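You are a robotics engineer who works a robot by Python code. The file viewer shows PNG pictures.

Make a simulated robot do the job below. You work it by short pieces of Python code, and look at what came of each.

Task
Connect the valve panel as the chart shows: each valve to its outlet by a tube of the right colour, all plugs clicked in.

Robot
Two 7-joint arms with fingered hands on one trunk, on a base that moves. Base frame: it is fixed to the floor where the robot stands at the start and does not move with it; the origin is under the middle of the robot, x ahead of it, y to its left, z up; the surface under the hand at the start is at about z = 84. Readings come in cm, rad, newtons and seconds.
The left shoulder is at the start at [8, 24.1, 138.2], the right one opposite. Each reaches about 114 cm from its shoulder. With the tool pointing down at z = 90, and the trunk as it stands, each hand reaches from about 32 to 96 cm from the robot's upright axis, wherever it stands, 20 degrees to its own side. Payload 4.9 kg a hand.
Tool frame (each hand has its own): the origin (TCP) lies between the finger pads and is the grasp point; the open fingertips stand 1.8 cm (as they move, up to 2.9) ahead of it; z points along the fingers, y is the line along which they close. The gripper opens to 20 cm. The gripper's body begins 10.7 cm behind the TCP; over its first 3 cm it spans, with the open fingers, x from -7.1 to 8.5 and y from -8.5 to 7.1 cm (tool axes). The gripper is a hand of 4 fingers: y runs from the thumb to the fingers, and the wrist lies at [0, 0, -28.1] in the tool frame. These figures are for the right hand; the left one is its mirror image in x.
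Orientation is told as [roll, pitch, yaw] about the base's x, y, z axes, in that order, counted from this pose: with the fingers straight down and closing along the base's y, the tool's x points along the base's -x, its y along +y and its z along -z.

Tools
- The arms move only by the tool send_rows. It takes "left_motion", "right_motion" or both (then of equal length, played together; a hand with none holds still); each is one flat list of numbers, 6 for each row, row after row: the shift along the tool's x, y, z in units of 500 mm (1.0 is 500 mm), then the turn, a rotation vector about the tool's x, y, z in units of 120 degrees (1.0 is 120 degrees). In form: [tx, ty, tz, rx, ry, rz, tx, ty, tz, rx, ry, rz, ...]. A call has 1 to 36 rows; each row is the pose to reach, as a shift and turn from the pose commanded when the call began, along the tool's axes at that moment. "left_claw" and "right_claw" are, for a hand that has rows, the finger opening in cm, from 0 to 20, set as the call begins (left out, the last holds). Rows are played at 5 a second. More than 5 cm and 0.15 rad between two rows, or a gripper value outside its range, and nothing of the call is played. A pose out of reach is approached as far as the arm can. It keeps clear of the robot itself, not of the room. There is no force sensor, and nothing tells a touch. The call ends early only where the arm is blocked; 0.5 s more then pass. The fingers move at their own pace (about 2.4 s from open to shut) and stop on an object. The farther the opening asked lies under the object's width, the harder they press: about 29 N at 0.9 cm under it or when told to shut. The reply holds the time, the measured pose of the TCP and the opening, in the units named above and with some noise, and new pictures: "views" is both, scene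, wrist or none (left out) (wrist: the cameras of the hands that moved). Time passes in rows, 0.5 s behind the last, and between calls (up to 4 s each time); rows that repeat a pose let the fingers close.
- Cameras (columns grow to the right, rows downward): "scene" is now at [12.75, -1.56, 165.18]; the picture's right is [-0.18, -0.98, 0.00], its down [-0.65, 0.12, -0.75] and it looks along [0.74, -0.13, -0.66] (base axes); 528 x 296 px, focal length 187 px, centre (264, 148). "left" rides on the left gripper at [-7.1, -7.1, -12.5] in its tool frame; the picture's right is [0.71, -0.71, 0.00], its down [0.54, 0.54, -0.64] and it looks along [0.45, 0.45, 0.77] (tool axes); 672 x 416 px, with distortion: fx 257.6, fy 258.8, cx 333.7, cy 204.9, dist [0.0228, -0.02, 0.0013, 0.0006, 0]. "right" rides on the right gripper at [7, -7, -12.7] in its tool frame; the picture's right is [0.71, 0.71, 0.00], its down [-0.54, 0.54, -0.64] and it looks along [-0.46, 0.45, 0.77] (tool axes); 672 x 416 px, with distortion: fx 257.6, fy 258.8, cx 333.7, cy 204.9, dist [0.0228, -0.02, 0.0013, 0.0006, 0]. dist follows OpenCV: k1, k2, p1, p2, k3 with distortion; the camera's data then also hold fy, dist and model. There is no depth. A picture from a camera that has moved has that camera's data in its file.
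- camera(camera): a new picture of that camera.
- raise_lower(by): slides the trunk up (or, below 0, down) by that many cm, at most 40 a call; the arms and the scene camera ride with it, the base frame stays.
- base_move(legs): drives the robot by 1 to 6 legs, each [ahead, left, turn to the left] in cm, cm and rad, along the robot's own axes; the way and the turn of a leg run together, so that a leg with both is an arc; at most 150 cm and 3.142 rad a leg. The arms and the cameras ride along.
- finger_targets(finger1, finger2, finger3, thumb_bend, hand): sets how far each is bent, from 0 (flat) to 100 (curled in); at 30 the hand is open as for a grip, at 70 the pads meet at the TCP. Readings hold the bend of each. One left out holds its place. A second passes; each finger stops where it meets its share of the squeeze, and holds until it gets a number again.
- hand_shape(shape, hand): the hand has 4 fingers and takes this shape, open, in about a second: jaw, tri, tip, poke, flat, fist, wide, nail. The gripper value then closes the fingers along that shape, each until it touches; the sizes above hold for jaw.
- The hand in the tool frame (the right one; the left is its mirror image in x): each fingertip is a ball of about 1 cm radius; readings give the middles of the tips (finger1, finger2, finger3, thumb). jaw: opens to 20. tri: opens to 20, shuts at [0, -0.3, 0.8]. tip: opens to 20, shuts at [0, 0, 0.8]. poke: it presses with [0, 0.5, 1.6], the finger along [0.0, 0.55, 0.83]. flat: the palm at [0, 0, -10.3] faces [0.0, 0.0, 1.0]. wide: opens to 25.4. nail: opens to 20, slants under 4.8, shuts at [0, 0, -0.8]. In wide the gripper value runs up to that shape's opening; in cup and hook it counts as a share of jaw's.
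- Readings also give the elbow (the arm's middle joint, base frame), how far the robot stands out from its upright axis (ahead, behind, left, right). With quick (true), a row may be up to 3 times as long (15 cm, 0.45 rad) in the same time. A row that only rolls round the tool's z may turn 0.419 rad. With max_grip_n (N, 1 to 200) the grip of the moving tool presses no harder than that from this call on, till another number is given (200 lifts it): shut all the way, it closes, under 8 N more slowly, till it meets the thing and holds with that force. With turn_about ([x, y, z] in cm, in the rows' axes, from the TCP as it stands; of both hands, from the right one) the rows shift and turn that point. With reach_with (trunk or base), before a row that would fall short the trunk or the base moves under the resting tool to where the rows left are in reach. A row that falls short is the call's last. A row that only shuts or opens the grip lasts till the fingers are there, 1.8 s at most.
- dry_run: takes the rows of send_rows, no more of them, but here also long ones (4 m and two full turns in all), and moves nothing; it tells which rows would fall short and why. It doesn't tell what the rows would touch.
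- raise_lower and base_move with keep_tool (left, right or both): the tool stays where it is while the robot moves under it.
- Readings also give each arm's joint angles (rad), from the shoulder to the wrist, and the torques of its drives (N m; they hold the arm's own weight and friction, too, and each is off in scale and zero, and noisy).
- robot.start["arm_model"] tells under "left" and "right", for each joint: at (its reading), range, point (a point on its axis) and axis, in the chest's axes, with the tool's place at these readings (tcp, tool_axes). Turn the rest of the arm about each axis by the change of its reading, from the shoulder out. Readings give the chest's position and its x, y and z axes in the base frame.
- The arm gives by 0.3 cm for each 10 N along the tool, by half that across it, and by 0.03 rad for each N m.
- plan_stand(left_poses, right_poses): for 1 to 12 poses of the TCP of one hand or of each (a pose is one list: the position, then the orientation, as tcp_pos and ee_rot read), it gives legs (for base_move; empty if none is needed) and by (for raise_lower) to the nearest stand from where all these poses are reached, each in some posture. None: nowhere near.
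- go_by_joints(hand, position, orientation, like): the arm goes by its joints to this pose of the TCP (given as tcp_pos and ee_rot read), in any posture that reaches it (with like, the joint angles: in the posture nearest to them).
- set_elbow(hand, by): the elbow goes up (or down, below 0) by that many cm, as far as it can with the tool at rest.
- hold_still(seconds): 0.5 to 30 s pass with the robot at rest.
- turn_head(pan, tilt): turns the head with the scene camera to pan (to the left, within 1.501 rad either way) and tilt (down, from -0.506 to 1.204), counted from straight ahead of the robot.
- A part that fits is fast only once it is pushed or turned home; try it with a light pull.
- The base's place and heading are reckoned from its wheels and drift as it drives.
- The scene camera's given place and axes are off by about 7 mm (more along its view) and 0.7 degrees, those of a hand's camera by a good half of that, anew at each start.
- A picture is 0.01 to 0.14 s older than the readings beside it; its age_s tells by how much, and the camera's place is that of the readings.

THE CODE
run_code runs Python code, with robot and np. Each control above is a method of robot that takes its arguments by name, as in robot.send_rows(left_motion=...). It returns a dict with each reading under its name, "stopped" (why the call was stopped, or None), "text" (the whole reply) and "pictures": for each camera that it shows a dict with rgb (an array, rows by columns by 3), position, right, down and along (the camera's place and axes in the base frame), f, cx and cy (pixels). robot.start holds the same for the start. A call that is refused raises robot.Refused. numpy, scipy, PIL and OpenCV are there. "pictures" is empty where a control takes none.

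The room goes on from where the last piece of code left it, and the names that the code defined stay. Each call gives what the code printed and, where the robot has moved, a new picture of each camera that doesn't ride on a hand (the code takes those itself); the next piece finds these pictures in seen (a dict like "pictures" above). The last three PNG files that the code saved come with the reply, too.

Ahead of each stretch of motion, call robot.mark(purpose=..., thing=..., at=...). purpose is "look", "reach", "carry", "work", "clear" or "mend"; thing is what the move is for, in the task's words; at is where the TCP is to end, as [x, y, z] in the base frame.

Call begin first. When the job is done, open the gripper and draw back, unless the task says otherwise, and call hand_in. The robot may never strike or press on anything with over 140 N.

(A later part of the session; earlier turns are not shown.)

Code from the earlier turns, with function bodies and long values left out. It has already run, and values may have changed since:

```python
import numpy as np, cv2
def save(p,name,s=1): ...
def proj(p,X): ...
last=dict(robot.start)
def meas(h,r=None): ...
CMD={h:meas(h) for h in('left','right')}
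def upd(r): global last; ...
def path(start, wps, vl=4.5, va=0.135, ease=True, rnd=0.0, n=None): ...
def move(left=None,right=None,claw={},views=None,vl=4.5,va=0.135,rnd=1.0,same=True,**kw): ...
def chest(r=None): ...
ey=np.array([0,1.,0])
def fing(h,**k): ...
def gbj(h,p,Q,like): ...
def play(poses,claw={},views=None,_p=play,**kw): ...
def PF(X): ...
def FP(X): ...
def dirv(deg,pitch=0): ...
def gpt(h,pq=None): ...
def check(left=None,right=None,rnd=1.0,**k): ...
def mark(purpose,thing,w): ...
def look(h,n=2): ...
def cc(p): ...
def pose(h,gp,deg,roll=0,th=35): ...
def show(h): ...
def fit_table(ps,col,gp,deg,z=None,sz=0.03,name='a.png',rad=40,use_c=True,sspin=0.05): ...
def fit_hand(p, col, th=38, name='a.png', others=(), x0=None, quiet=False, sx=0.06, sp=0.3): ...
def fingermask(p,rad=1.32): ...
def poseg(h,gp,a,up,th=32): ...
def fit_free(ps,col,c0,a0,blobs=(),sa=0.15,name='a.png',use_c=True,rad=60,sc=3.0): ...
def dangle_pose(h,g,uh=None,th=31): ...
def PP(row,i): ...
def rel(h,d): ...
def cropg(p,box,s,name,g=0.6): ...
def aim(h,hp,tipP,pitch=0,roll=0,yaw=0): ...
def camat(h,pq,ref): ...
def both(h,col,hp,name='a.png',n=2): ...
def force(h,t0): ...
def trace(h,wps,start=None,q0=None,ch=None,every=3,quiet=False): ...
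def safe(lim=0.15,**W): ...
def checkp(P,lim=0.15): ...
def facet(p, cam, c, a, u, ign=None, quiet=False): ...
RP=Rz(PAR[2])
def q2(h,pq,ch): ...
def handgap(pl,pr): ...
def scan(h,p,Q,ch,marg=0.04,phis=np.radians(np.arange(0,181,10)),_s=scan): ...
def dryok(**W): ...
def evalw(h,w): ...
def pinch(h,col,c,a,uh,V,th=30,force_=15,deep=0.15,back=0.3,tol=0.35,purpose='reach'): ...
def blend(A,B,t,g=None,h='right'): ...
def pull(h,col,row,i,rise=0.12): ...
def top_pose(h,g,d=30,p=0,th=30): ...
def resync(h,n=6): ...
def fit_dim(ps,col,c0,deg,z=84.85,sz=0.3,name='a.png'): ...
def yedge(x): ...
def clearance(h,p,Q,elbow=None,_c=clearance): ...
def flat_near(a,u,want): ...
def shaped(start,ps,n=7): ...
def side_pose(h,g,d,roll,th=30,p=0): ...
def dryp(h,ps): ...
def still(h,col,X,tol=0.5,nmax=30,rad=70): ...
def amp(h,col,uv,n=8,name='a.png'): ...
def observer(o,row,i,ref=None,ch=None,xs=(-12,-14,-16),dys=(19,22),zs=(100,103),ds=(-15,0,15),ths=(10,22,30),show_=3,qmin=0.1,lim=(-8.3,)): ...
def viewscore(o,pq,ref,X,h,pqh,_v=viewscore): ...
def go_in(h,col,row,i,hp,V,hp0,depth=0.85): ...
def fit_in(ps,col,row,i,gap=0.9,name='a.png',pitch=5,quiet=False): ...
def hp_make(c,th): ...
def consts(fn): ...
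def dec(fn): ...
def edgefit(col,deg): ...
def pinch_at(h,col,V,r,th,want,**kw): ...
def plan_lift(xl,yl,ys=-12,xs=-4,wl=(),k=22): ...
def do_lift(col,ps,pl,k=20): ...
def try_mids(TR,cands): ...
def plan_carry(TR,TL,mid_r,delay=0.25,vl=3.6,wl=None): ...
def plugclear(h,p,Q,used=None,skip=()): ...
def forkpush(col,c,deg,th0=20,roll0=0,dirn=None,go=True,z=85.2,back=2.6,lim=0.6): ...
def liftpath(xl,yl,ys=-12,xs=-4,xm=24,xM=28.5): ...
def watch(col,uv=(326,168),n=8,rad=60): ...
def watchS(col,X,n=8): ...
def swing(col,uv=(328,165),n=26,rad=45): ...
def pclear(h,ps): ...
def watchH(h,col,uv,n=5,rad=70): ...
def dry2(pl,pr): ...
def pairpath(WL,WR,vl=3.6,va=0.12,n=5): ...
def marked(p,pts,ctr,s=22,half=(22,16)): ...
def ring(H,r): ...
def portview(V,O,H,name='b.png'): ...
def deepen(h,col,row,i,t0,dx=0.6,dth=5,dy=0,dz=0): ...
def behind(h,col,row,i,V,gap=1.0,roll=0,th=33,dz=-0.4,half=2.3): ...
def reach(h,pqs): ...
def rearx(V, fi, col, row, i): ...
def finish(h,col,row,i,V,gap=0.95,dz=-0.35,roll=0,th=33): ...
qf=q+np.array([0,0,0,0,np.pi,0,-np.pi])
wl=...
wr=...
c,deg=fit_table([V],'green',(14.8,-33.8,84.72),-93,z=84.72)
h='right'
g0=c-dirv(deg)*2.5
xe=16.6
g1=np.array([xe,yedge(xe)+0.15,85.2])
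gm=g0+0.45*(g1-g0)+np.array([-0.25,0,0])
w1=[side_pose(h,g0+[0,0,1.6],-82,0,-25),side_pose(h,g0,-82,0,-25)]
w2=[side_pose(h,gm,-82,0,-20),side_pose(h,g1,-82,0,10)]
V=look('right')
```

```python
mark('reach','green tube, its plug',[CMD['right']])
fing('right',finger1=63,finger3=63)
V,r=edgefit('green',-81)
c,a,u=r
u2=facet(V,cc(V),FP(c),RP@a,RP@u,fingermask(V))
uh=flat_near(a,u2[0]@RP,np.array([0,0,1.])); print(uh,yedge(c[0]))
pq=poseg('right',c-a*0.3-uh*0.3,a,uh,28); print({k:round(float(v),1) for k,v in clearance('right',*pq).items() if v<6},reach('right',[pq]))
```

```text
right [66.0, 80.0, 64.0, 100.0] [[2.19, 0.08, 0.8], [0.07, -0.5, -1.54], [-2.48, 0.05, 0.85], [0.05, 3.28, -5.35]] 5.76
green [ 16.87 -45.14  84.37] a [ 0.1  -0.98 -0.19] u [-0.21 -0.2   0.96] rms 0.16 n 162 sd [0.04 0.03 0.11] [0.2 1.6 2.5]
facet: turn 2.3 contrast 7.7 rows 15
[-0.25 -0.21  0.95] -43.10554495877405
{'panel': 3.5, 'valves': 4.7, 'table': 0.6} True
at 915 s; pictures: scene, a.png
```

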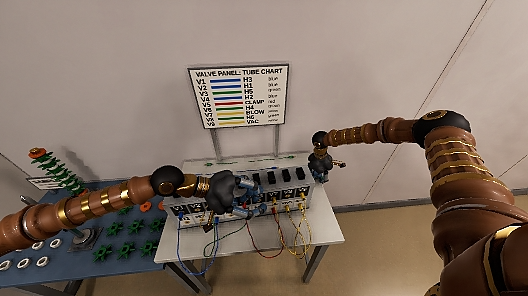

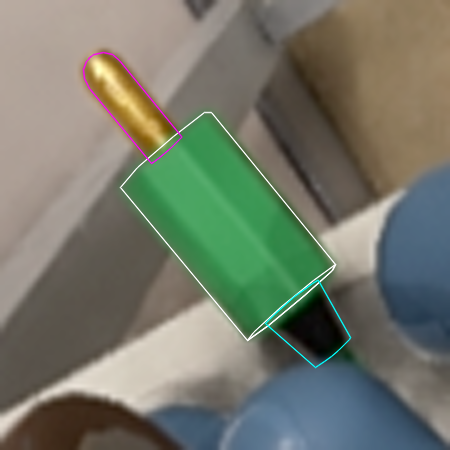

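```python
hpR=pinch('right','green',c,a,uh,V,th=28,deep=0.3,pre=1.2)
ps=liftpath(16.8,4.5,ys=-10,xs=-3.8)
print(checkp({'right':ps},0.8),dryp('right',ps))
print([round(np.linalg.norm(gpt('right',pq)-np.array([16.8,4.5,84.7])),1).item() for pq in ps[:32]])
dec(trace)
```

```text
right 4 rows {'panel': 3.5, 'valves': 4.7, 'table': 0.3} unreach [] end [ 30 120]
hands gap 27.8 max grip dist 55.0
right c [ 0.06 -0.39  0.74] tip [ 0.02 -2.78  1.99] theta 27.4 yaw 0.8 spin 8 pinch behind/above 0.28 -0.24 rms 0.18 n 135 sd [0.06 0.05 0.13] [0.7 1.3]
offset x,along,up 0.06 0.01 -0.07
right [67.0, 81.0, 67.0, 100.0] [[1.72, -0.01, 1.05], [-0.01, -0.52, -1.5], [-1.62, 0.0, 0.89], [0.0, 3.26, -5.31]] 5.79
spacing 3.09 [[1.6, 0.02, 1.11], [0.02, -0.49, -1.64], [-1.49, -0.03, 0.98], [0.0, 3.28, -5.38]]
right c [ 0.05 -0.33  1.14] tip [ 0.11 -2.55  2.67] theta 34.4 yaw -1.3 spin -1 pinch behind/above 0.32 -0.1 rms 0.22 n 102 sd [0.04 0.04 0.09] [0.7 1.2]
facet: turn 1.7 contrast 21.8 rows 4
right 48 rows {'panel': 1.4, 'valves': 3.2, 'table': 0.7} unreach []
hands gap 14.9 max grip dist 54.8
right hand would fall short: row 8, 9, 10, 11, 12, 13, 14, 15, 16 (row 8: joint 5, 7 at its end (1 is at the shoulder); short by 1.1 cm and 0.052 rad; another posture of the arm reaches the last pose; with reach_with the robot looks for a place from which the rows are in reach)
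right fingertips at the last pose, as now bent (base frame): [[69.0, 16.8, 159.4], [67.3, 14.6, 161.0], [68.9, 16.7, 162.
True False
[49.3, 49.2, 49.1, 49.0, 48.8, 48.7, 48.6, 48.4, 48.4, 48.3, 48.2, 48.2, 48.2, 48.2, 48.3, 48.4, 48.6, 48.8, 49.0, 49.1, 49.2, 49.2, 49.2, 49.2, 49.3, 49.5, 50.0, 50.7, 51.9, 53.6, 55.8, 58.3]
trace : q0 if_not_none np .array + NULL|self last h '_joint angles' + [] call1 jump_forward q0 =>q; path + NULL start copy to_bool if_true ; CMD h [] wps 1.0 ('rnd',) call_kw =>ps, ch; copy to_bool if_true ; chest + NULL call0 =>ch; 0 =>jm; blist0 =>bad; 9 =>mm; AMn h [] =>m; enumerate + NULL ps call1 get_iter for_iter unpack_sequence =>i, pq; scan + NULL h blist1 pq list_extend ch list_append call_intrinsic_1 0.02 PH ('marg', 'phis') bconst_key_map2 call_function_ex =>s; s to_bool if_true bad .append + NULL|self i call1 ; jump_backward min + NULL s m q btuple2 <code object <lambda> at 0x7f2 make_function set_function_attribute ('key',) call_kw =>b; np .abs + NULL|self b 1 [] q - call1 .max + NULL|self call0 =>j; max + NULL jm, j call2 =>jm, b; 1 [] =>q; min + NULL mm np .minimum + NULL|self q m 'lo' [] - m 'hi' [] q - call2 .min + NULL|self call0 call2 =>mm; quiet to_bool if_false jump_backward i, every % 0 bool(==) if_true i len + NULL ps call1 1 - bool(==) if_true jump_backward print + NULL ' ' i round + NULL b 0 [] call1 q .round + NULL|self 2 call1 rngs + NULL s call1 call5 ; jump_backward end_for ; quiet to_bool if_true print + NULL h 'rows' len + NULL ps call1 'max jump %.2f' jm % 'margin %.2f' mm % 'bad' bad call7 ; q jm, bad mm btuple4 return_value
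at 918 s; pictures: scene, a.png, b.png
```

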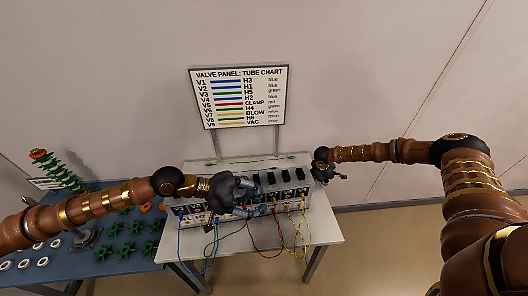

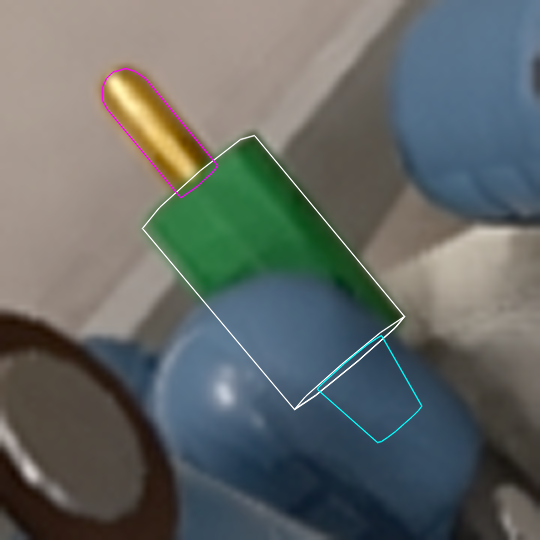

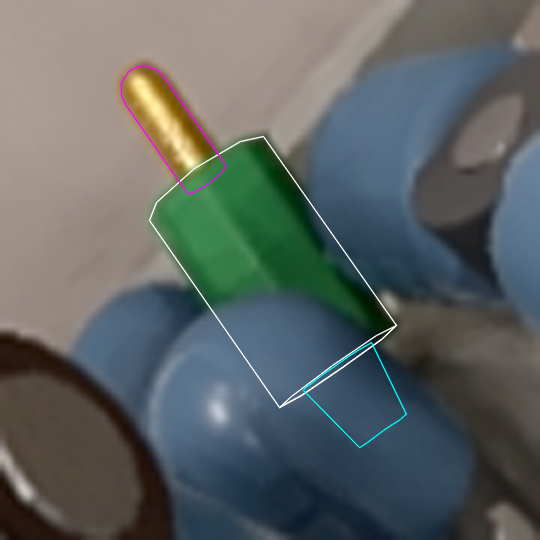

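```python
def liftpath2(xl,yl,ys=-12,xs=-4,xm=24,xM=28.5,ds=(-75,-50,-32,-25,-20),rs=(14,40,75,90,90),dtop=-2):
    g=gpt('right',CMD['right'])
    x1=min(max(g[0]+1,xm),xM); x2=min(max(xl+2,xm),xM)
    G=[g+np.array([0.4*(x1-g[0]),0.5,7]),(x1,g[1]+6,106),(min(max(0.5*(g[0]+xl)+2,xm),xM),min(yl-33,-22),122),(x2,yl-17,131),(x2,yl-11,137)]
    w=[side_pose('right',G[k],ds[k],rs[k],(24,30,30,30,30)[k]) for k in range(5)]
    p1=path(CMD['right'],w,2.6,0.1,rnd=1.5,ease=False)
    w2=[side_pose('right',(min(max(xl,xm-2),26),0.5*(yl-11+ys),161.5),dtop,90),side_pose('right',(10,ys,162.5),15,90),side_pose('right',(xs,ys,161),30,90)]
    p2=path(w[-1],w2,3.6,0.12,rnd=1.0,ease=False)
    return shaped(CMD['right'],p1+p2)
def polar(h,pq,phi):
    s=scan(h,*pq,chest(),marg=-1.0,phis=np.radians([phi]))
    return [(round(float(o[1][4]),2),round(float(o[1][5]),2),round(float(o[1][6]),2)) for o in s if o[1][5]>0]
show('right')
for ds,rs in (((-75,-50,-32,-25,-20),(14,40,75,90,90)),((-70,-40,-20,-15,-15),(12,30,65,85,90)),((-65,-25,-10,-10,-10),(10,22,55,80,90))):
    ps=liftpath2(16.8,4.5,ys=-10,xs=-3.8,ds=ds,rs=rs)
    print(ds,len(ps),checkp({'right':ps},0.8),dryp('right',ps))
    print([polar('right',pq,80) for pq in ps[4:30:4]])
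```

```text
right grip [ 16.92 -44.68  84.06] q [ 0.91  1.46 -2.16  1.57 -2.17  1.03  2.56] elbow [-18.96 -56.81 134.22] tips [[1.6, 0.02, 1.11], [0.02, -0.49, -1.64], [-1.49, -0.03, 0.98], [0.0, 3.28, -5.38]]
right 47 rows {'panel': 2.5, 'valves': 4.6, 'table': 0.7} unreach []
hands gap 20.7 max grip dist 54.8
(-75, -50, -32, -25, -20) 47 True True
[[], [], [], [], [], [], []]
right 47 rows {'panel': 2.7, 'valves': 4.7, 'table': 0.7} unreach []
hands gap 22.8 max grip dist 54.9
(-70, -40, -20, -15, -15) 47 True True
[[], [], [], [], [], [], []]
right 49 rows {'panel': 3.1, 'valves': 4.7, 'table': 0.6} unreach []
hands gap 24.2 max grip dist 54.9
(-65, -25, -10, -10, -10) 49 True True
[[], [], [], [], [], [], []]
at 918 s; pictures: scene
```

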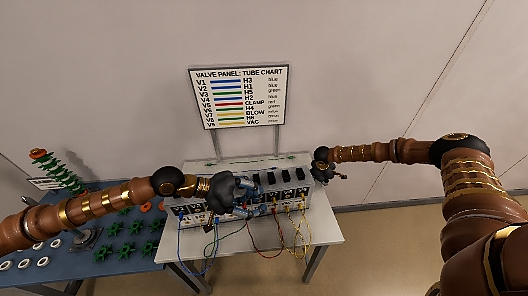

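```python
ps=liftpath2(16.8,4.5,ys=-10,xs=-3.8,ds=(-73,-46,-28,-22,-18),rs=(13,36,72,88,90))
assert checkp({'right':ps},0.8) and dryp('right',ps) and reach('right',ps[:36])
mark('carry','green tube',ps)
k=19
play({'right':ps[:k]}); assert np.linalg.norm(meas('right')[0]-CMD['right'][0])<0.8
play({'right':ps[k:]}); show('right')
Va=watchH('left','green',(322,165),n=6,rad=50); save(Va,'l.png',1.5)
```

```text
right 47 rows {'panel': 2.6, 'valves': 4.7, 'table': 0.7} unreach []
hands gap 21.4 max grip dist 54.8
right grip [ -3.92 -10.13 160.94] q [ 1.42  2.12 -1.43  2.07 -2.48 -0.93  2.95] elbow [-39.56 -61.1  165.28] tips [[1.65, 0.16, 1.3], [0.02, -0.49, -1.64], [-1.5, 0.09, 1.1], [0.0, 3.26, -5.33]]
[[322.1, 152.6], [312.0, 164.4], [312.7, 164.0], [313.3, 163.9], [313.5, 163.9], [313.7, 164.2]]
at 931 s; pictures: scene, l.png
```

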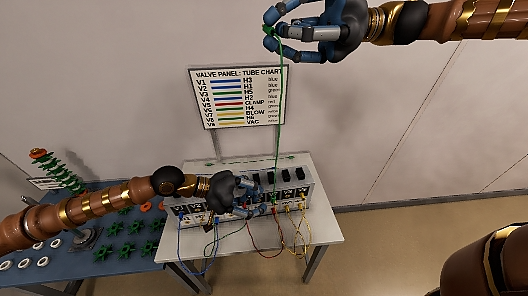

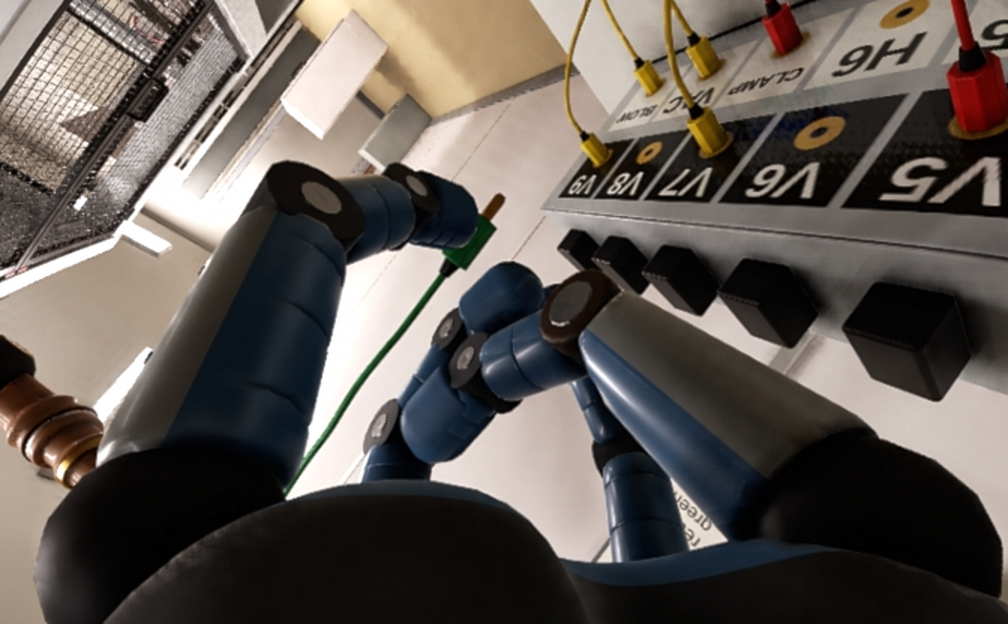

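```python
def approach_hanging(col,X,Va):
    r=fit_free([Va],col,X,(0,0,-1),sa=0.2,sc=0.6,use_c=True,name=None)
    c0=r[0]; assert np.linalg.norm(c0-np.array(X))<2.5
    w=[dangle_pose('left',c0+np.array([0.2,2.9,0.3]),th=27)]
    safe(left=w)
    mark('reach',col+' tube, its plug',w)
    move(left=w,vl=1.4,max_grip_n=15)
    Vk=watchH('left',col,(332,164),n=4,rad=40)
    r=fit_free([Vk],col,c0,r[1],sa=0.2,sc=0.8,use_c=True)
    c,a,u=r
    u2=facet(Vk,cc(Vk),FP(c),RP@a,RP@u,fingermask(Vk))
    print('flats',flat_near(a,u,ey),flat_near(a,u2[0]@RP,ey))
    return Vk,r,u2
Vk,r,u2=approach_hanging('green',(-9.7,-11.6,113.3),Va)
```

```text
green [-10.27 -10.09 113.25] a [-0.03  0.07 -1.  ] u [-0.4   0.91  0.07] rms 0.2 n 101 sd [0.13 0.24 0.05] [0.6 3.  5.5]
left 1 rows {} unreach [] end [ 30 120]
hands gap 32.2 max grip dist 47.7
left off by [0.09 0.27 0.28] [-0.   -0.01  0.  ]
[[326.0, 163.2], [326.1, 163.1], [326.1, 163.1], [326.1, 163.2]]
green [-10.05 -10.89 113.26] a [-0.01  0.02 -1.  ] u [-0.28  0.96  0.02] rms 0.1 n 114 sd [0.09 0.18 0.03] [0.4 2.3 3.2]
facet: turn 5.8 contrast 2.1 rows 4
flats [-0.28  0.96  0.02] [-0.19  0.98  0.02]
at 933 s; pictures: scene, a.png
```

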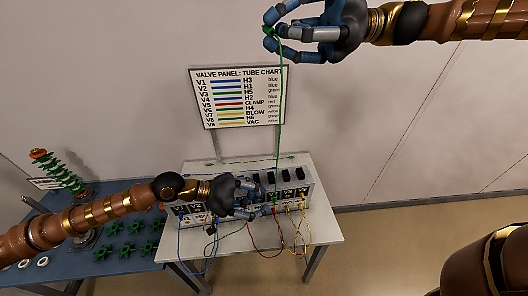

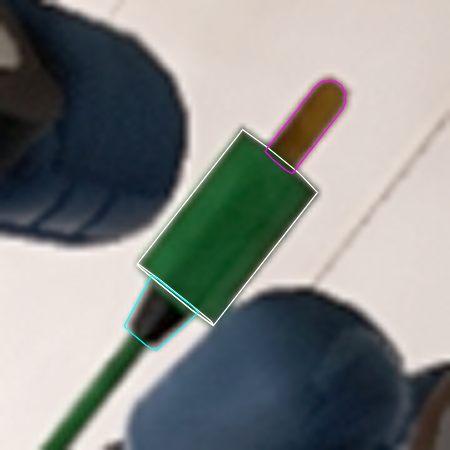

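```python
c,a,u=r
hpL=pinch('left','green',c+np.array([0.05,-0.08,0]),a,np.array([-0.24,0.97,0.02]),Vk,th=27,deep=0.3,tol=0.28,pre=1.2)
VR=look('right',1); hpR=fit_hand(VR,'green',14,name='c.png',sp=0.05,x0=[0,-0.4,1.1,np.radians(8),0,0])
```

```text
left 4 rows {} unreach [] end [ 30 120]
hands gap 30.5 max grip dist 47.7
left off by [0.1  0.21 0.19] [-0. -0. -0.]
left c [ 0.1  -0.39  0.81] tip [ 0.1  -2.84  1.95] theta 25.1 yaw 0.1 spin -3 pinch behind/above 0.37 -0.16 rms 0.21 n 138 sd [0.06 0.04 0.13] [0.6 1.4]
offset x,along,up 0.1 0.06 -0.13
left [67.0, 80.0, 67.0, 100.0] [[-1.7, 0.01, 0.83], [-0.07, -0.59, -1.5], [1.78, -0.04, 0.89], [-0.06, 3.31, -5.34]] 5.66
spacing 3.15 [[-1.65, -0.04, 1.12], [-0.07, -0.59, -1.5], [1.5, -0.14, 1.05], [-0.06, 3.31, -5.34]]
left c [-0.05 -0.43  1.2 ] tip [-0.   -2.85  2.41] theta 26.4 yaw -1.0 spin -3 pinch behind/above 0.36 -0.05 rms 0.21 n 112 sd [0.06 0.04 0.12] [0.7 1.2]
facet: turn -5.3 contrast 4.4 rows 3
right c [ 0.03 -0.23  1.26] tip [-0.3  -2.84  1.89] theta 13.5 yaw 7.0 spin 2 pinch behind/above 0.37 -0.02 rms 0.17 n 110 sd [0.05 0.03 0.1 ] [1.1 2. ]
at 938 s; pictures: scene, a.png, b.png, c.png
```

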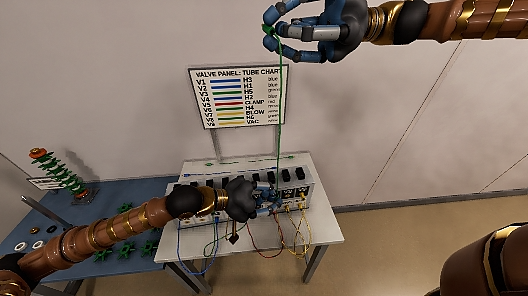

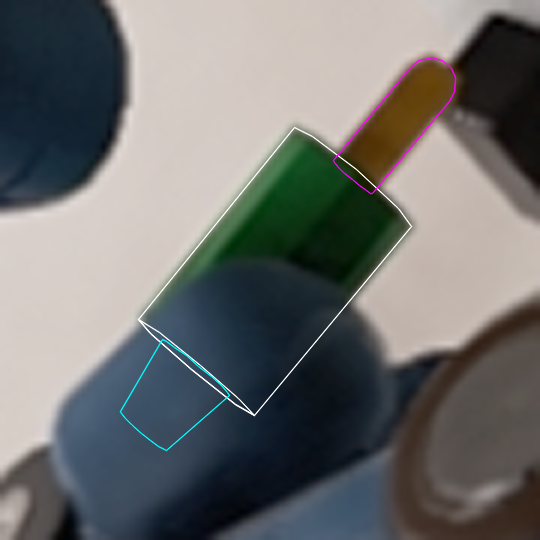

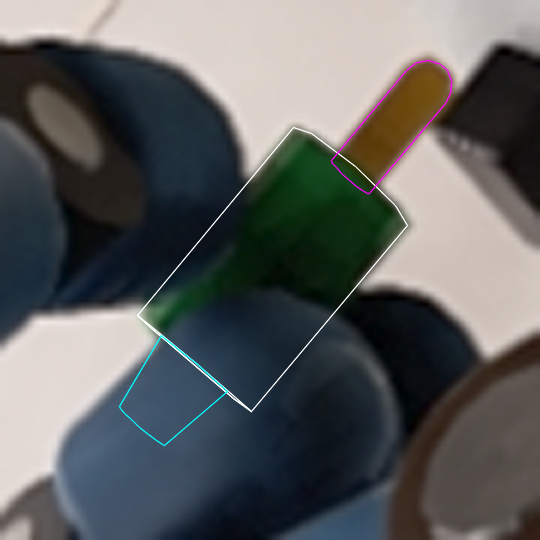

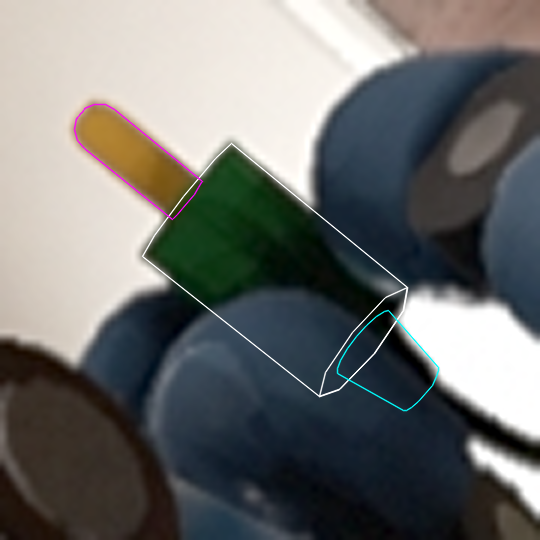

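```python
def hp_up(hpR):
    # the pinch as it will be with the hand upright: less sag, a little more pitch
    th=np.degrees(np.arcsin(hpR['a'][2]))+2.5
    o=hp_make(hpR['c']*[0,1,1]+np.array([0.08,0,-0.05]),th); a_=o['a']+np.array([0.4*hpR['a'][0],0,0]); o['a']=a_/np.linalg.norm(a_); o['tip']=o['c']+2.7*o['a']
    return o,th
H=PP(0,5)
hpA,thA=hp_up(hpR)
TR=aim('right',hpA,H+np.array([-1.3,0,0]),pitch=28-thA,roll=0)
ob=observer('left',0,5,xs=(-12,-14),dys=(17,19),zs=(99.5,101.5),ds=(-15,0),ths=(10,16,22),rolls=(0,15),show_=4)
print(q2('right',TR,chest()))
```

```text
0.3365524220324514
at 938 s; pictures: none, as the robot has not moved
```

```python
for g,th,ro,d in (((-14,18,99.5),22,0,0),((-14,17,101.5),10,0,0),((-12,18,99.5),16,0,0),((-12,18,100),16,15,0),((-11,18,100),22,15,0),((-11,17,100),22,28,0),((-12,17,99),12,15,0),((-10,17,99),22,28,0)):
    pq=side_pose('left',(g[0],H[1]+g[1],g[2]),d,ro,th)
    cam=camat('left',pq,Vk)
    print(g,th,ro,round(q2('left',pq,chest()),2),round(handgap(pq,TR),1),proj(cam,FP(H))[0].round(0),PF(cam['position']).round(1),pclear('left',[pq]))
```

```text
(-14, 18, 99.5) 22 0 0 4.9 [495. 152.] [-13.1  18.1 114.1] {}
(-14, 17, 101.5) 10 0 0.07 3.9 [514. 133.] [-10.1  17.1 115.6] {}
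(-12, 18, 99.5) 16 0 0.07 3.7 [498. 161.] [ -9.6  18.1 114. ] {}
(-12, 18, 100) 16 15 0.02 5.7 [458. 132.] [ -9.6  21.6 112.3] {}
(-11, 18, 100) 22 15 0 5.5 [437. 146.] [-10.1  21.6 112.5] {}
(-11, 17, 100) 22 28 0 5.5 [408. 119.] [-10.1  23.2 109.9] {}
(-12, 17, 99) 12 15 0.08 4.5 [472. 126.] [ -8.6  20.5 111.1] {}
(-10, 17, 99) 22 28 0.05 5.3 [408. 129.] [ -9.1  23.2 108.9] {}
at 938 s; pictures: none, as the robot has not moved
```

```python
ch0=chest()
def chz(z): return (ch0[0]*[1,1,0]+np.array([0,0,z]),ch0[1])
PS={'L obs H6':('left',side_pose('left',(-13,11.6,99.5),0,0,18)),
 'R H6':('right',pose('right',PP(0,5)+[-4.5,0,0],0,0,32)),
 'L V8':('left',pose('left',PP(1,7)+[-4.5,0,0],0,0,33)),
 'R obs V8':('right',side_pose('right',(-10,-35,97),0,28,22)),
 'R V8':('right',pose('right',PP(1,7)+[-4.5,0,0],0,0,32)),
 'L H4':('left',pose('left',PP(0,3)+[-4.5,0,0],0,0,33)),
 'L H2':('left',pose('left',PP(0,1)+[-4.5,0,0],0,0,33)),
 'L H1':('left',pose('left',PP(0,0)+[-4.5,0,0],0,0,33)),
 'L obs H4':('left',side_pose('left',(-13,24.4,99.5),0,0,18)),
 'L obs V6':('left',side_pose('left',(-10,9.5,97),0,28,22)),
 'L obs V4':('left',side_pose('left',(-10,22,97),0,28,22)),
 'L obs V2':('left',side_pose('left',(-10,35,97),0,28,22)),
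 'L dangle':('left',dangle_pose('left',(-9.5,-6.5,113.5))),
 'R top':('right',side_pose('right',(-3.8,-10,161),30,90)),
 'R rake':('right',pose('right',(37.4,-31.8,85),0,0,33)),
 'R fork29':('right',side_pose('right',(29,-29,85.2),-95,3,12)),
 'R fork b2':('right',side_pose('right',(28.4,-17,85.2),-93,3,12)),
 'R pinch25':('right',side_pose('right',(25,-45,84),-97,0,28,-10))}
for k,(h_,pq) in PS.items(): print(k.ljust(10),[round(float(q2(h_,pq,chz(z))),2) for z in (141,144,147,150,153)])
```

```text
L obs H6   [0.03, 0.06, 0.1, 0.15, 0.19]
R H6       [0.31, 0.36, 0.41, 0.39, 0.35]
L V8       [0.46, 0.49, 0.52, 0.51, 0.48]
R obs V8   [0.25, 0.25, 0.21, 0.17, 0.16]
R V8       [0.08, 0.12, 0.17, 0.22, 0.28]
L H4       [0.3, 0.36, 0.41, 0.37, 0.34]
L H2       [0.21, 0.27, 0.29, 0.25, 0.22]
L H1       [0.21, 0.26, 0.25, 0.23, 0.21]
L obs H4   [0.0, 0.0, 0.05, 0.09, 0.14]
L obs V6   [0.08, 0.12, 0.17, 0.23, 0.29]
L obs V4   [0.11, 0.16, 0.21, 0.24, 0.21]
L obs V2   [0.26, 0.25, 0.21, 0.17, 0.17]
L dangle   [0.26, 0.29, 0.32, 0.36, 0.4]
R top      [0.52, 0.49, 0.46, 0.44, 0.43]
R rake     [0.64, 0.63, 0.6, 0.55, 0.45]
R fork29   [0.7, 0.69, 0.57, 0.39, 0.0]
R fork b2  [0.71, 0.66, 0.53, 0.32, 0.0]
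R pinch25  [0.69, 0.69, 0.59, 0.41, 0.0]
at 938 s; pictures: none, as the robot has not moved
```

```python
mark('carry','green tube',[(CMD['right'][0]+np.array([0,0,7.]),CMD['right'][1])])
z0=chest()[0][2]
upd(robot.raise_lower(by=7)); dz=chest()[0][2]-z0; print(dz)
for h_ in ('left','right'): CMD[h_]=(CMD[h_][0]+np.array([0,0,dz]),CMD[h_][1]); print(h_,(meas(h_)[0]-CMD[h_][0]).round(2))
TL=side_pose('left',(-13,H[1]+18,99.5),0,0,18)
A=CMD['left'];B=CMD['right']
for ts in ((0.2,0.5,0.9),(0.1,0.35,0.85),(0.35,0.65,0.95)):
    WR=[blend(B,TR,ts[0],g=np.array([-6,-14,142.])),blend(B,TR,ts[1],g=np.array([-7,-12,112.])),blend(B,TR,ts[2],g=np.array([-6,-6.8,96.])),TR]
    WL=[blend(A,TL,0.15,g=np.array([-11,0,117.]),h='left'),blend(A,TL,0.7,g=np.array([-12,10,104.]),h='left'),TL,TL]
    pl,pr,ok=pairpath(WL,WR,n=3)
    print(len(pl))
    if ok: break
```

```text
7.069999999999993
left [0.03 0.05 0.12]
right [-0.13 -0.11 -0.09]
left 29 rows {} unreach []
right 29 rows {'panel': 2.9, 'valves': 5.2, 'table': 3.6} unreach []
hands gap 4.1 max grip dist 47.0
True True {} {(1, 6): (2.3, -0.5), (1, 4): (2.5, -0.7), (0, 4): (1.4, 1.2), (0, 6): (1.8, 1.5)}
29
at 940 s; pictures: scene
```

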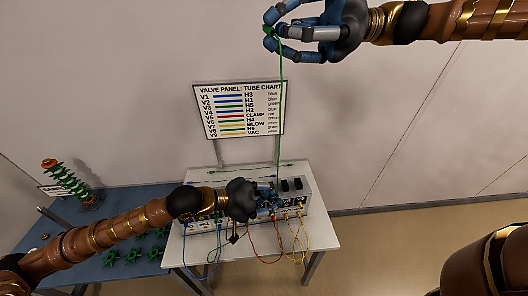

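```python
mark('carry','green tube, plug to H6',pr)
play({'left':pl,'right':pr})
show('right')
hp,V,O=both('right','green',hpA)
portview(V,O,H); save(O,'l.png',1.5); print(H,len(V['ports']),len(O['ports']))
print([reach('right',[pose('right',H+np.array([x,0,0]),0,0,th) for x in (-2.3,-4.5)]) for th in (30,33)])
```

```text
left off by [0.2  0.26 0.02] [-0. -0. -0.]
right off by [ 0.29 -0.16 -0.09] [ 0. -0. -0.]
right grip [-4.02 -6.19 88.62] q [ 0.57  1.23 -2.26  2.11 -2.74  1.38  1.98] elbow [-12.85 -43.68 130.76] tips [[1.65, 0.16, 1.3], [0.02, -0.49, -1.64], [-1.5, 0.09, 1.1], [0.02, 3.26, -5.43]]
right tip [-1.04 -6.32 88.82] yaw 0.1 pitch 7.9 | tool tip [ 0.02 -2.89  2.03] theta 20.1 behind 0.42 rms 0.29 [103, 56]
[ 0.   -6.39 89.02] 3 3
[True, True]
at 948 s; pictures: scene, a.png, b.png, l.png
```

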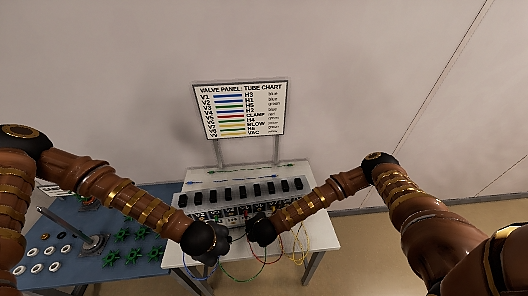

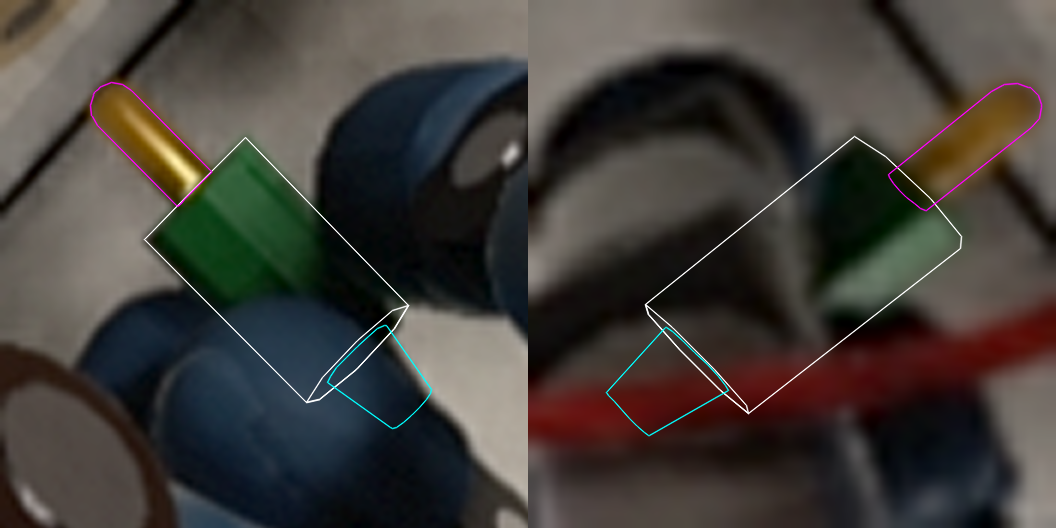

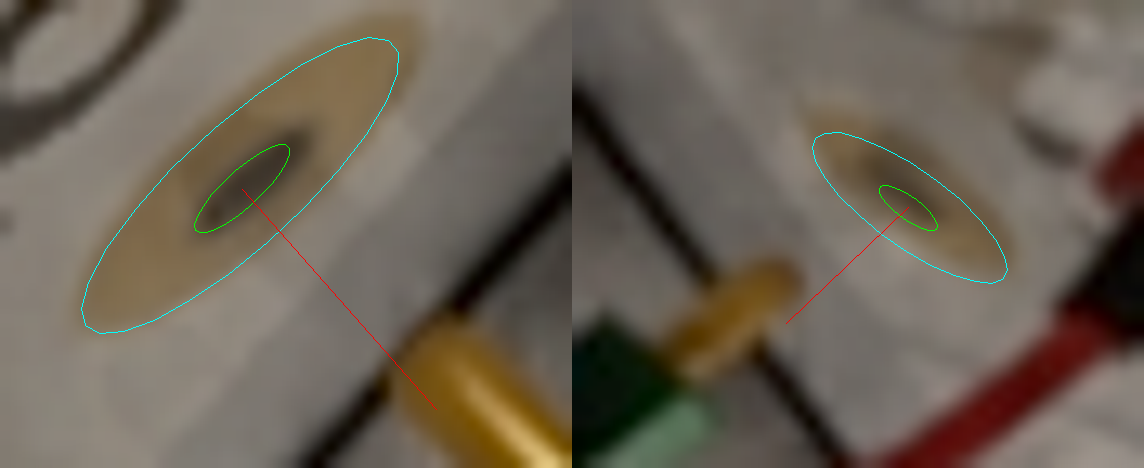

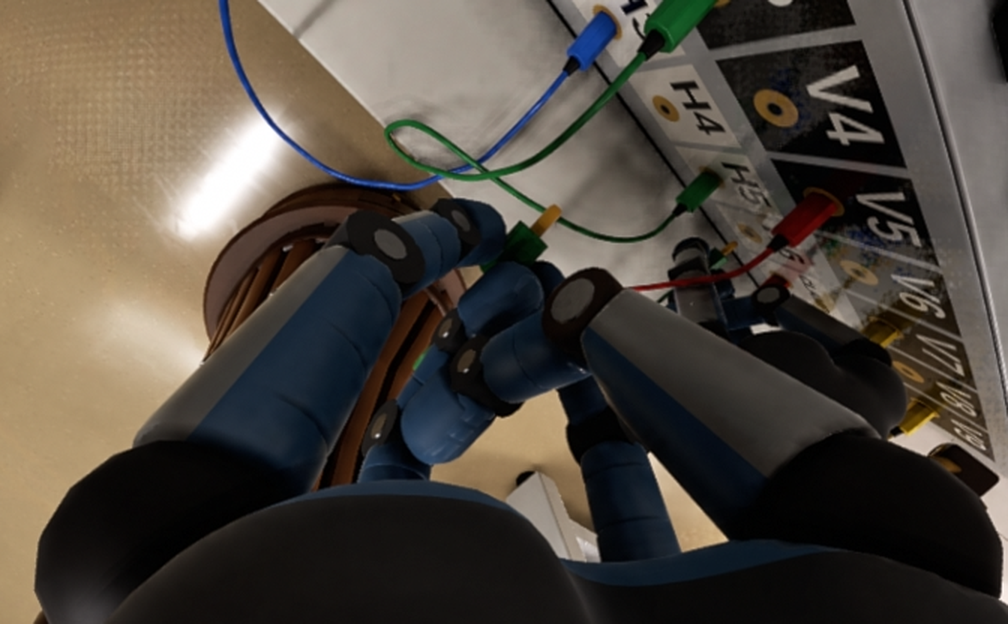

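```python
def insert(h,col,row,i,hp,V,dth=4,depth=0.65):
    H=PP(row,i)
    t0=np.array(last[h+'_joint torques'])
    hq=dict(hp); hq['tipP']=hp['tipP']-np.array([0,0,0.2*hp['aP'][2]])
    fi,V,O=go_in(h,col,row,i,hq,V,hp,depth=depth)
    print('force',force(h,t0))
    if fi['gap']<1.2:
        dy=float(np.clip(0.5*(H[1]-fi['gp'][1]),-0.15,0.15))
        fi,V,O=deepen(h,col,row,i,t0,dx=0.6,dth=dth,dy=dy,dz=0.0)
    else: portview(V,O,H)
    return fi,V,O,t0
fi,V,O,t0=insert('right','green',0,5,hp,V)
```

```text
right tip [-1.02 -6.28 88.74] yaw -0.0 pitch 8.3 | tool tip [-0.02 -2.87  2.11] theta 19.8 behind 0.43 rms 0.22 [104]
right 1 rows {'panel': 1.2, 'valves': 3.5, 'table': 4.3} unreach [] end [ 30 120]
hands gap 4.9 max grip dist 23.0
gap 1.05 yaw 0.1 pitch 0.3 rear [-3.55 -6.39 89.01] grip pt [-2.6  -6.29 89.47] rms 0.18 [28, 8] shift [ 0.04 -0.01 -0.02]
[[1.66, 0.25, 1.27], [0.02, -0.49, -1.64], [-1.51, 0.22, 1.14], [0.0, 3.3, -5.23]] [-2.45 -6.31 89.35] [-2.65 -6.36 89.49]
force [2.8 0.1 1.3]
right 1 rows {'panel': 0.9, 'valves': 3.9, 'table': 4.3} unreach [] end [ 30 120]
hands gap 4.9 max grip dist 23.3
right [64.0, 81.0, 73.0, 100.0] [[1.93, -0.35, 1.27], [-0.02, -0.62, -1.72], [-0.33, 0.51, 0.33], [-0.05, 3.23, -5.46]] 6.35
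right off by [ 0.3  -0.03 -0.07] [ 0. -0.  0.]
gap 1.21 yaw 0.1 pitch 0.3 rear [-3.71 -6.4  89.01] grip pt [-2.04 -6.24 89.45] rms 0.07 [6, 0] shift [ 0.01 -0.01 -0.  ]
[ 3.4 -1.   0.9] [[1.21, 0.08, 0.89], [-0.07, -0.47, -1.47], [-1.2, -0.96, 0.83], [0.01, 3.29, -5.35]]
at 954 s; pictures: scene, a.png, b.png
```

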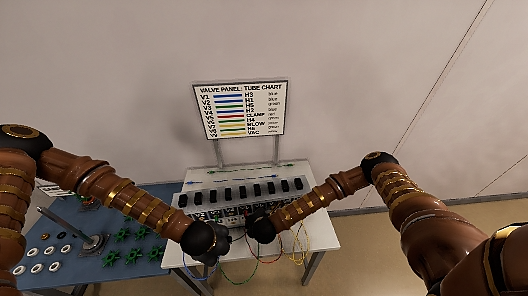

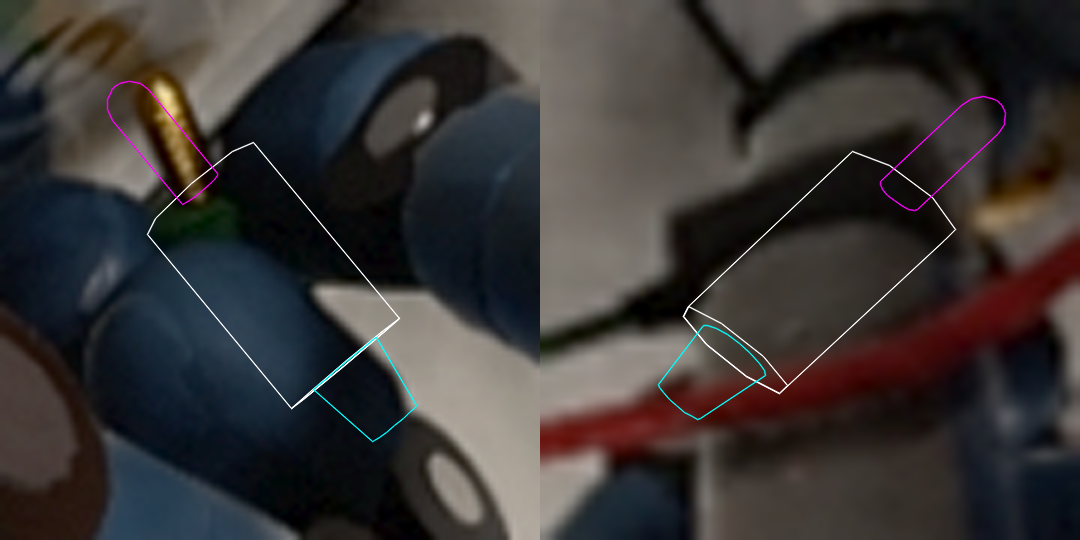

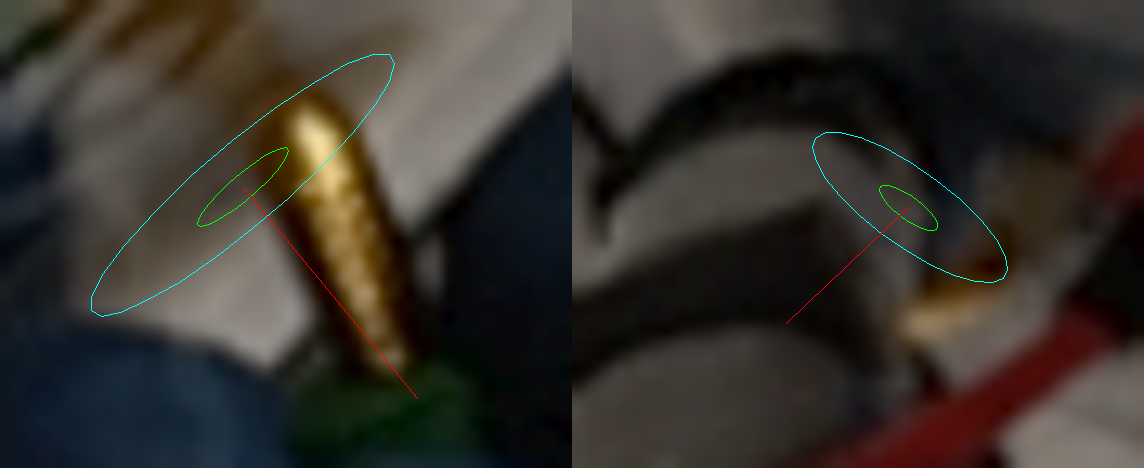

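```python
V=look('right',2);O=look('left',2)
cropg(V,(255,110,415,240),6,'r.png',0.6)
uv=proj(cc(O),FP(H+np.array([-2.5,0,0.5])))[0]
cropg(O,(int(uv[0])-50,int(uv[1])-35,int(uv[0])+50,int(uv[1])+40),9,'l.png',0.6)
show('right'); print(last['right_bend'])
hpL=fit_hand(O,'green',22,name=None,sp=0.05)
```

```text
right grip [-1.83 -6.21 89.41] q [ 0.56  1.23 -2.26  2.1  -2.81  1.4   1.99] elbow [-12.58 -43.27 131.06] tips [[1.21, 0.08, 0.89], [-0.07, -0.47, -1.47], [-1.2, -0.96, 0.83], [0.01, 3.29, -5.35]]
[68.0, 81.0, 69.0, 100.0]
left c [ 0.01 -0.43  1.3 ] tip [ 0.09 -2.98  2.18] theta 19.1 yaw -1.7 spin -1 pinch behind/above 0.39 0.04 rms 0.24 n 117 sd [0.05 0.03 0.11] [0.7 1.5]
at 954 s; pictures: r.png, l.png
```

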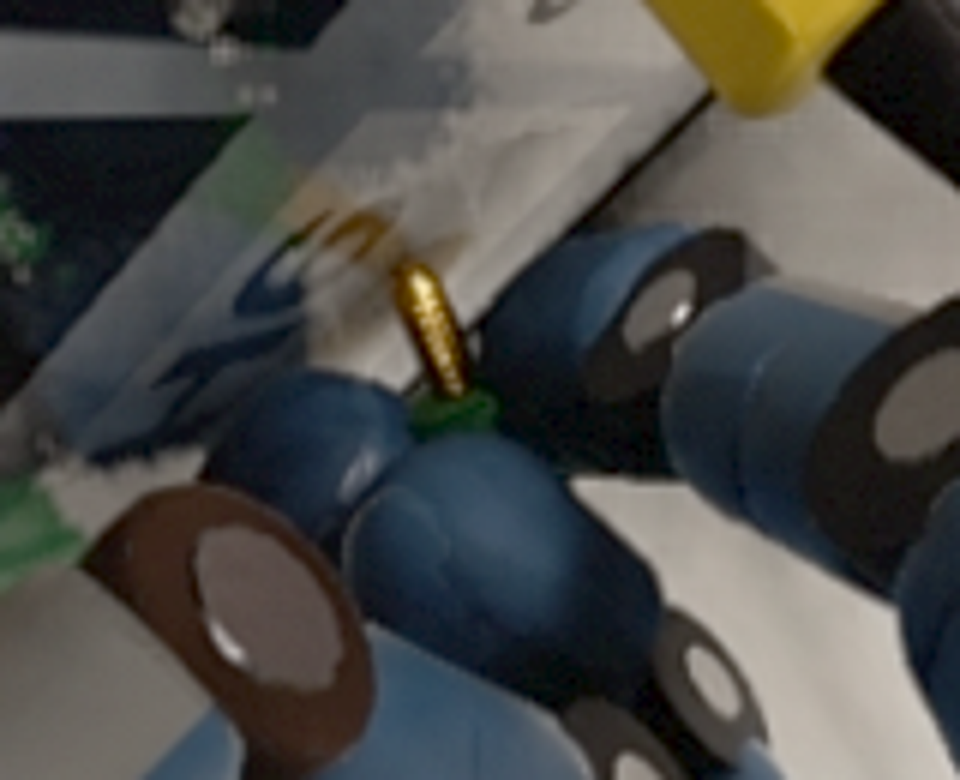

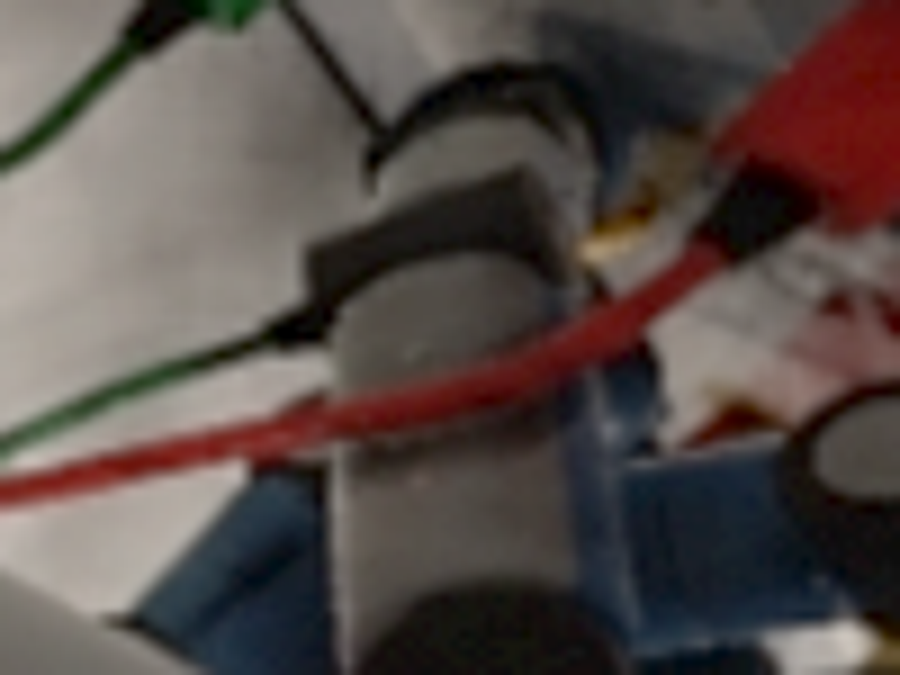

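```python
w=[rel('right',(-1.5,0,0))]
mark('mend','green tube, its plug',w)
move(right=w,vl=0.5,max_grip_n=15)
V=look('right',2);O=look('left',2)
cropg(V,(255,110,415,240),6,'r.png',0.6)
cropg(O,(int(uv[0])-60,int(uv[1])-35,int(uv[0])+40,int(uv[1])+40),9,'l.png',0.6)
show('right'); print(last['right_bend'])
```

```text
right off by [ 0.29 -0.15 -0.1 ] [-0. -0. -0.]
right grip [-3.25 -6.3  89.38] q [ 0.57  1.22 -2.27  2.13 -2.82  1.42  2.  ] elbow [-12.77 -43.36 130.42] tips [[1.26, -0.04, 1.03], [-0.07, -0.47, -1.47], [-1.1, -1.07, 0.8], [-0.02, 3.35, -5.35]]
[68.0, 80.0, 69.0, 100.0]
at 955 s; pictures: scene, r.png, l.png
```

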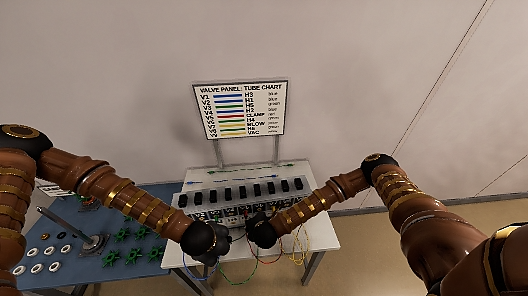

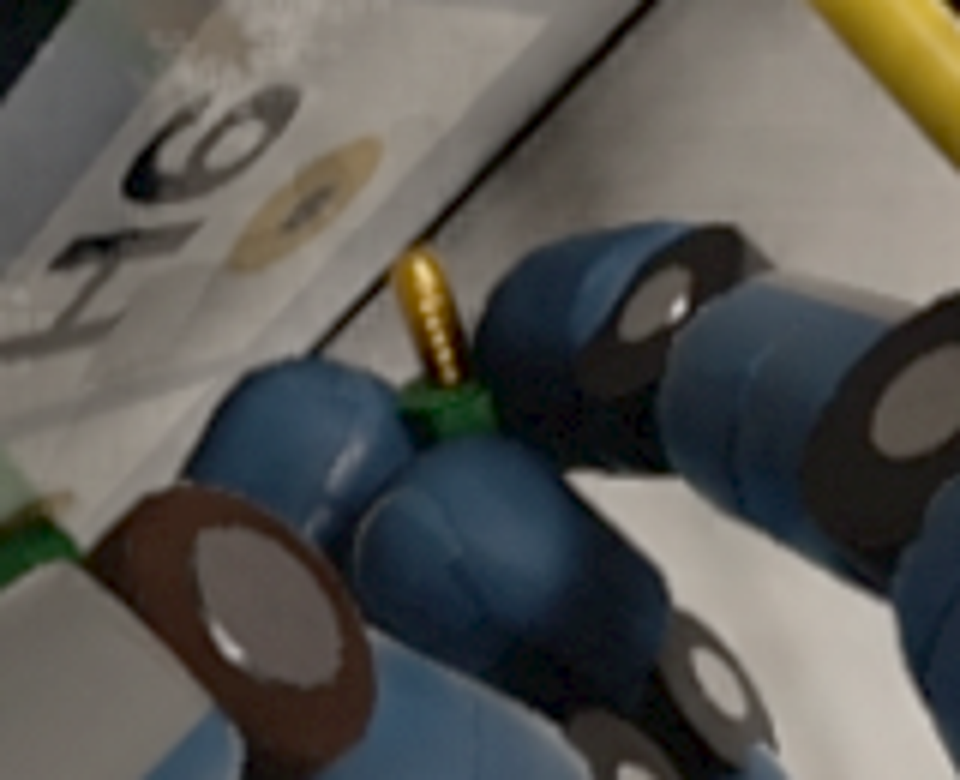

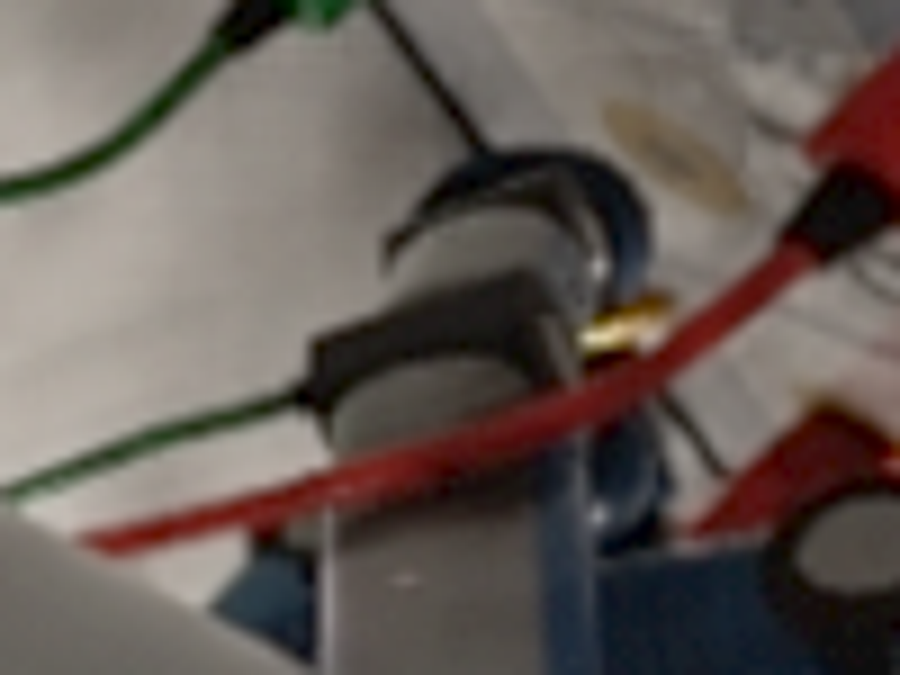

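```python
A=CMD['left'];B=CMD['right']
DR=dangle_pose('right',(-9.5,-7.5,114.5),th=27)
for ro in (108,100,90):
    WL=[side_pose('left',(-10.5,10,102),0,10,20),side_pose('left',(-5,3,116),12,62,26),side_pose('left',(-3.5,-4,135),25,ro-8),side_pose('left',(-3.5,-8,160),30,ro)]
    WR=[rel('right',(-1.8,0,6.5)),blend(B,DR,0.3,g=np.array([-8,-13,104.])),blend(B,DR,0.8,g=np.array([-9.5,-12,111.])),DR]
    pl,pr,ok=pairpath(WL,WR,vl=3.2,n=4)
    print(ro,len(pl))
    if ok: break
```

```text
left 31 rows {} unreach []
right 31 rows {'panel': 2.6, 'valves': 5.4, 'table': 4.9} unreach []
hands gap 2.5 max grip dist 45.9
True True {} {(0, 4): (2.0, 2.1), (1, 4): (2.0, -0.8), (0, 6): (2.1, 2.0), (1, 6): (2.3, -0.9)}
108 31
at 955 s; pictures: scene
```

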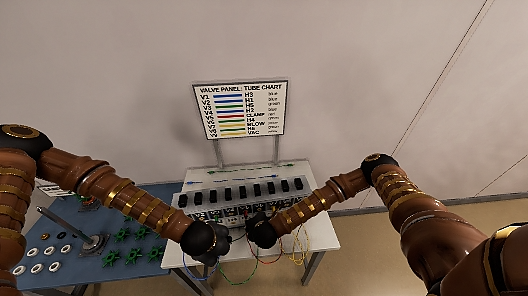

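```python
mark('mend','green tube, its plug',pr)
play({'left':pl,'right':pr})
show('right');show('left')
V=look('right',1); save(V,'r.png',1.5)
VL=look('left',1); hpL=fit_hand(VL,'green',14,name='c.png',sp=0.05,x0=[0,-0.4,1.2,np.radians(-8),0,0])
```

```text
left off by [0.14 0.26 0.12] [-0. -0. -0.]
right grip [ -9.48  -7.67 114.37] q [ 1.44  1.05 -1.85  2.23 -1.3   0.92  2.15] elbow [-39.96 -61.75 125.03] tips [[1.26, -0.04, 1.03], [0.01, -0.41, -1.43], [-1.1, -1.07, 0.8], [0.07, 3.19, -5.21]]
left grip [ -3.6   -7.72 160.12] q [ 0.96  1.67 -1.52  2.24  0.93  0.4  -0.63] elbow [-20.81  58.44 152.83] tips [[-1.51, -0.04, 0.99], [-0.07, -0.59, -1.5], [1.56, -0.08, 1.11], [0.0, 3.34, -5.42]]
left c [ 0.09 -0.45  1.33] tip [ 0.54 -3.03  1.97] theta 13.8 yaw -9.5 spin 0 pinch behind/above 0.45 0.17 rms 0.22 n 119 sd [0.05 0.03 0.13] [1.2 2.3]
at 963 s; pictures: scene, r.png, c.png
```

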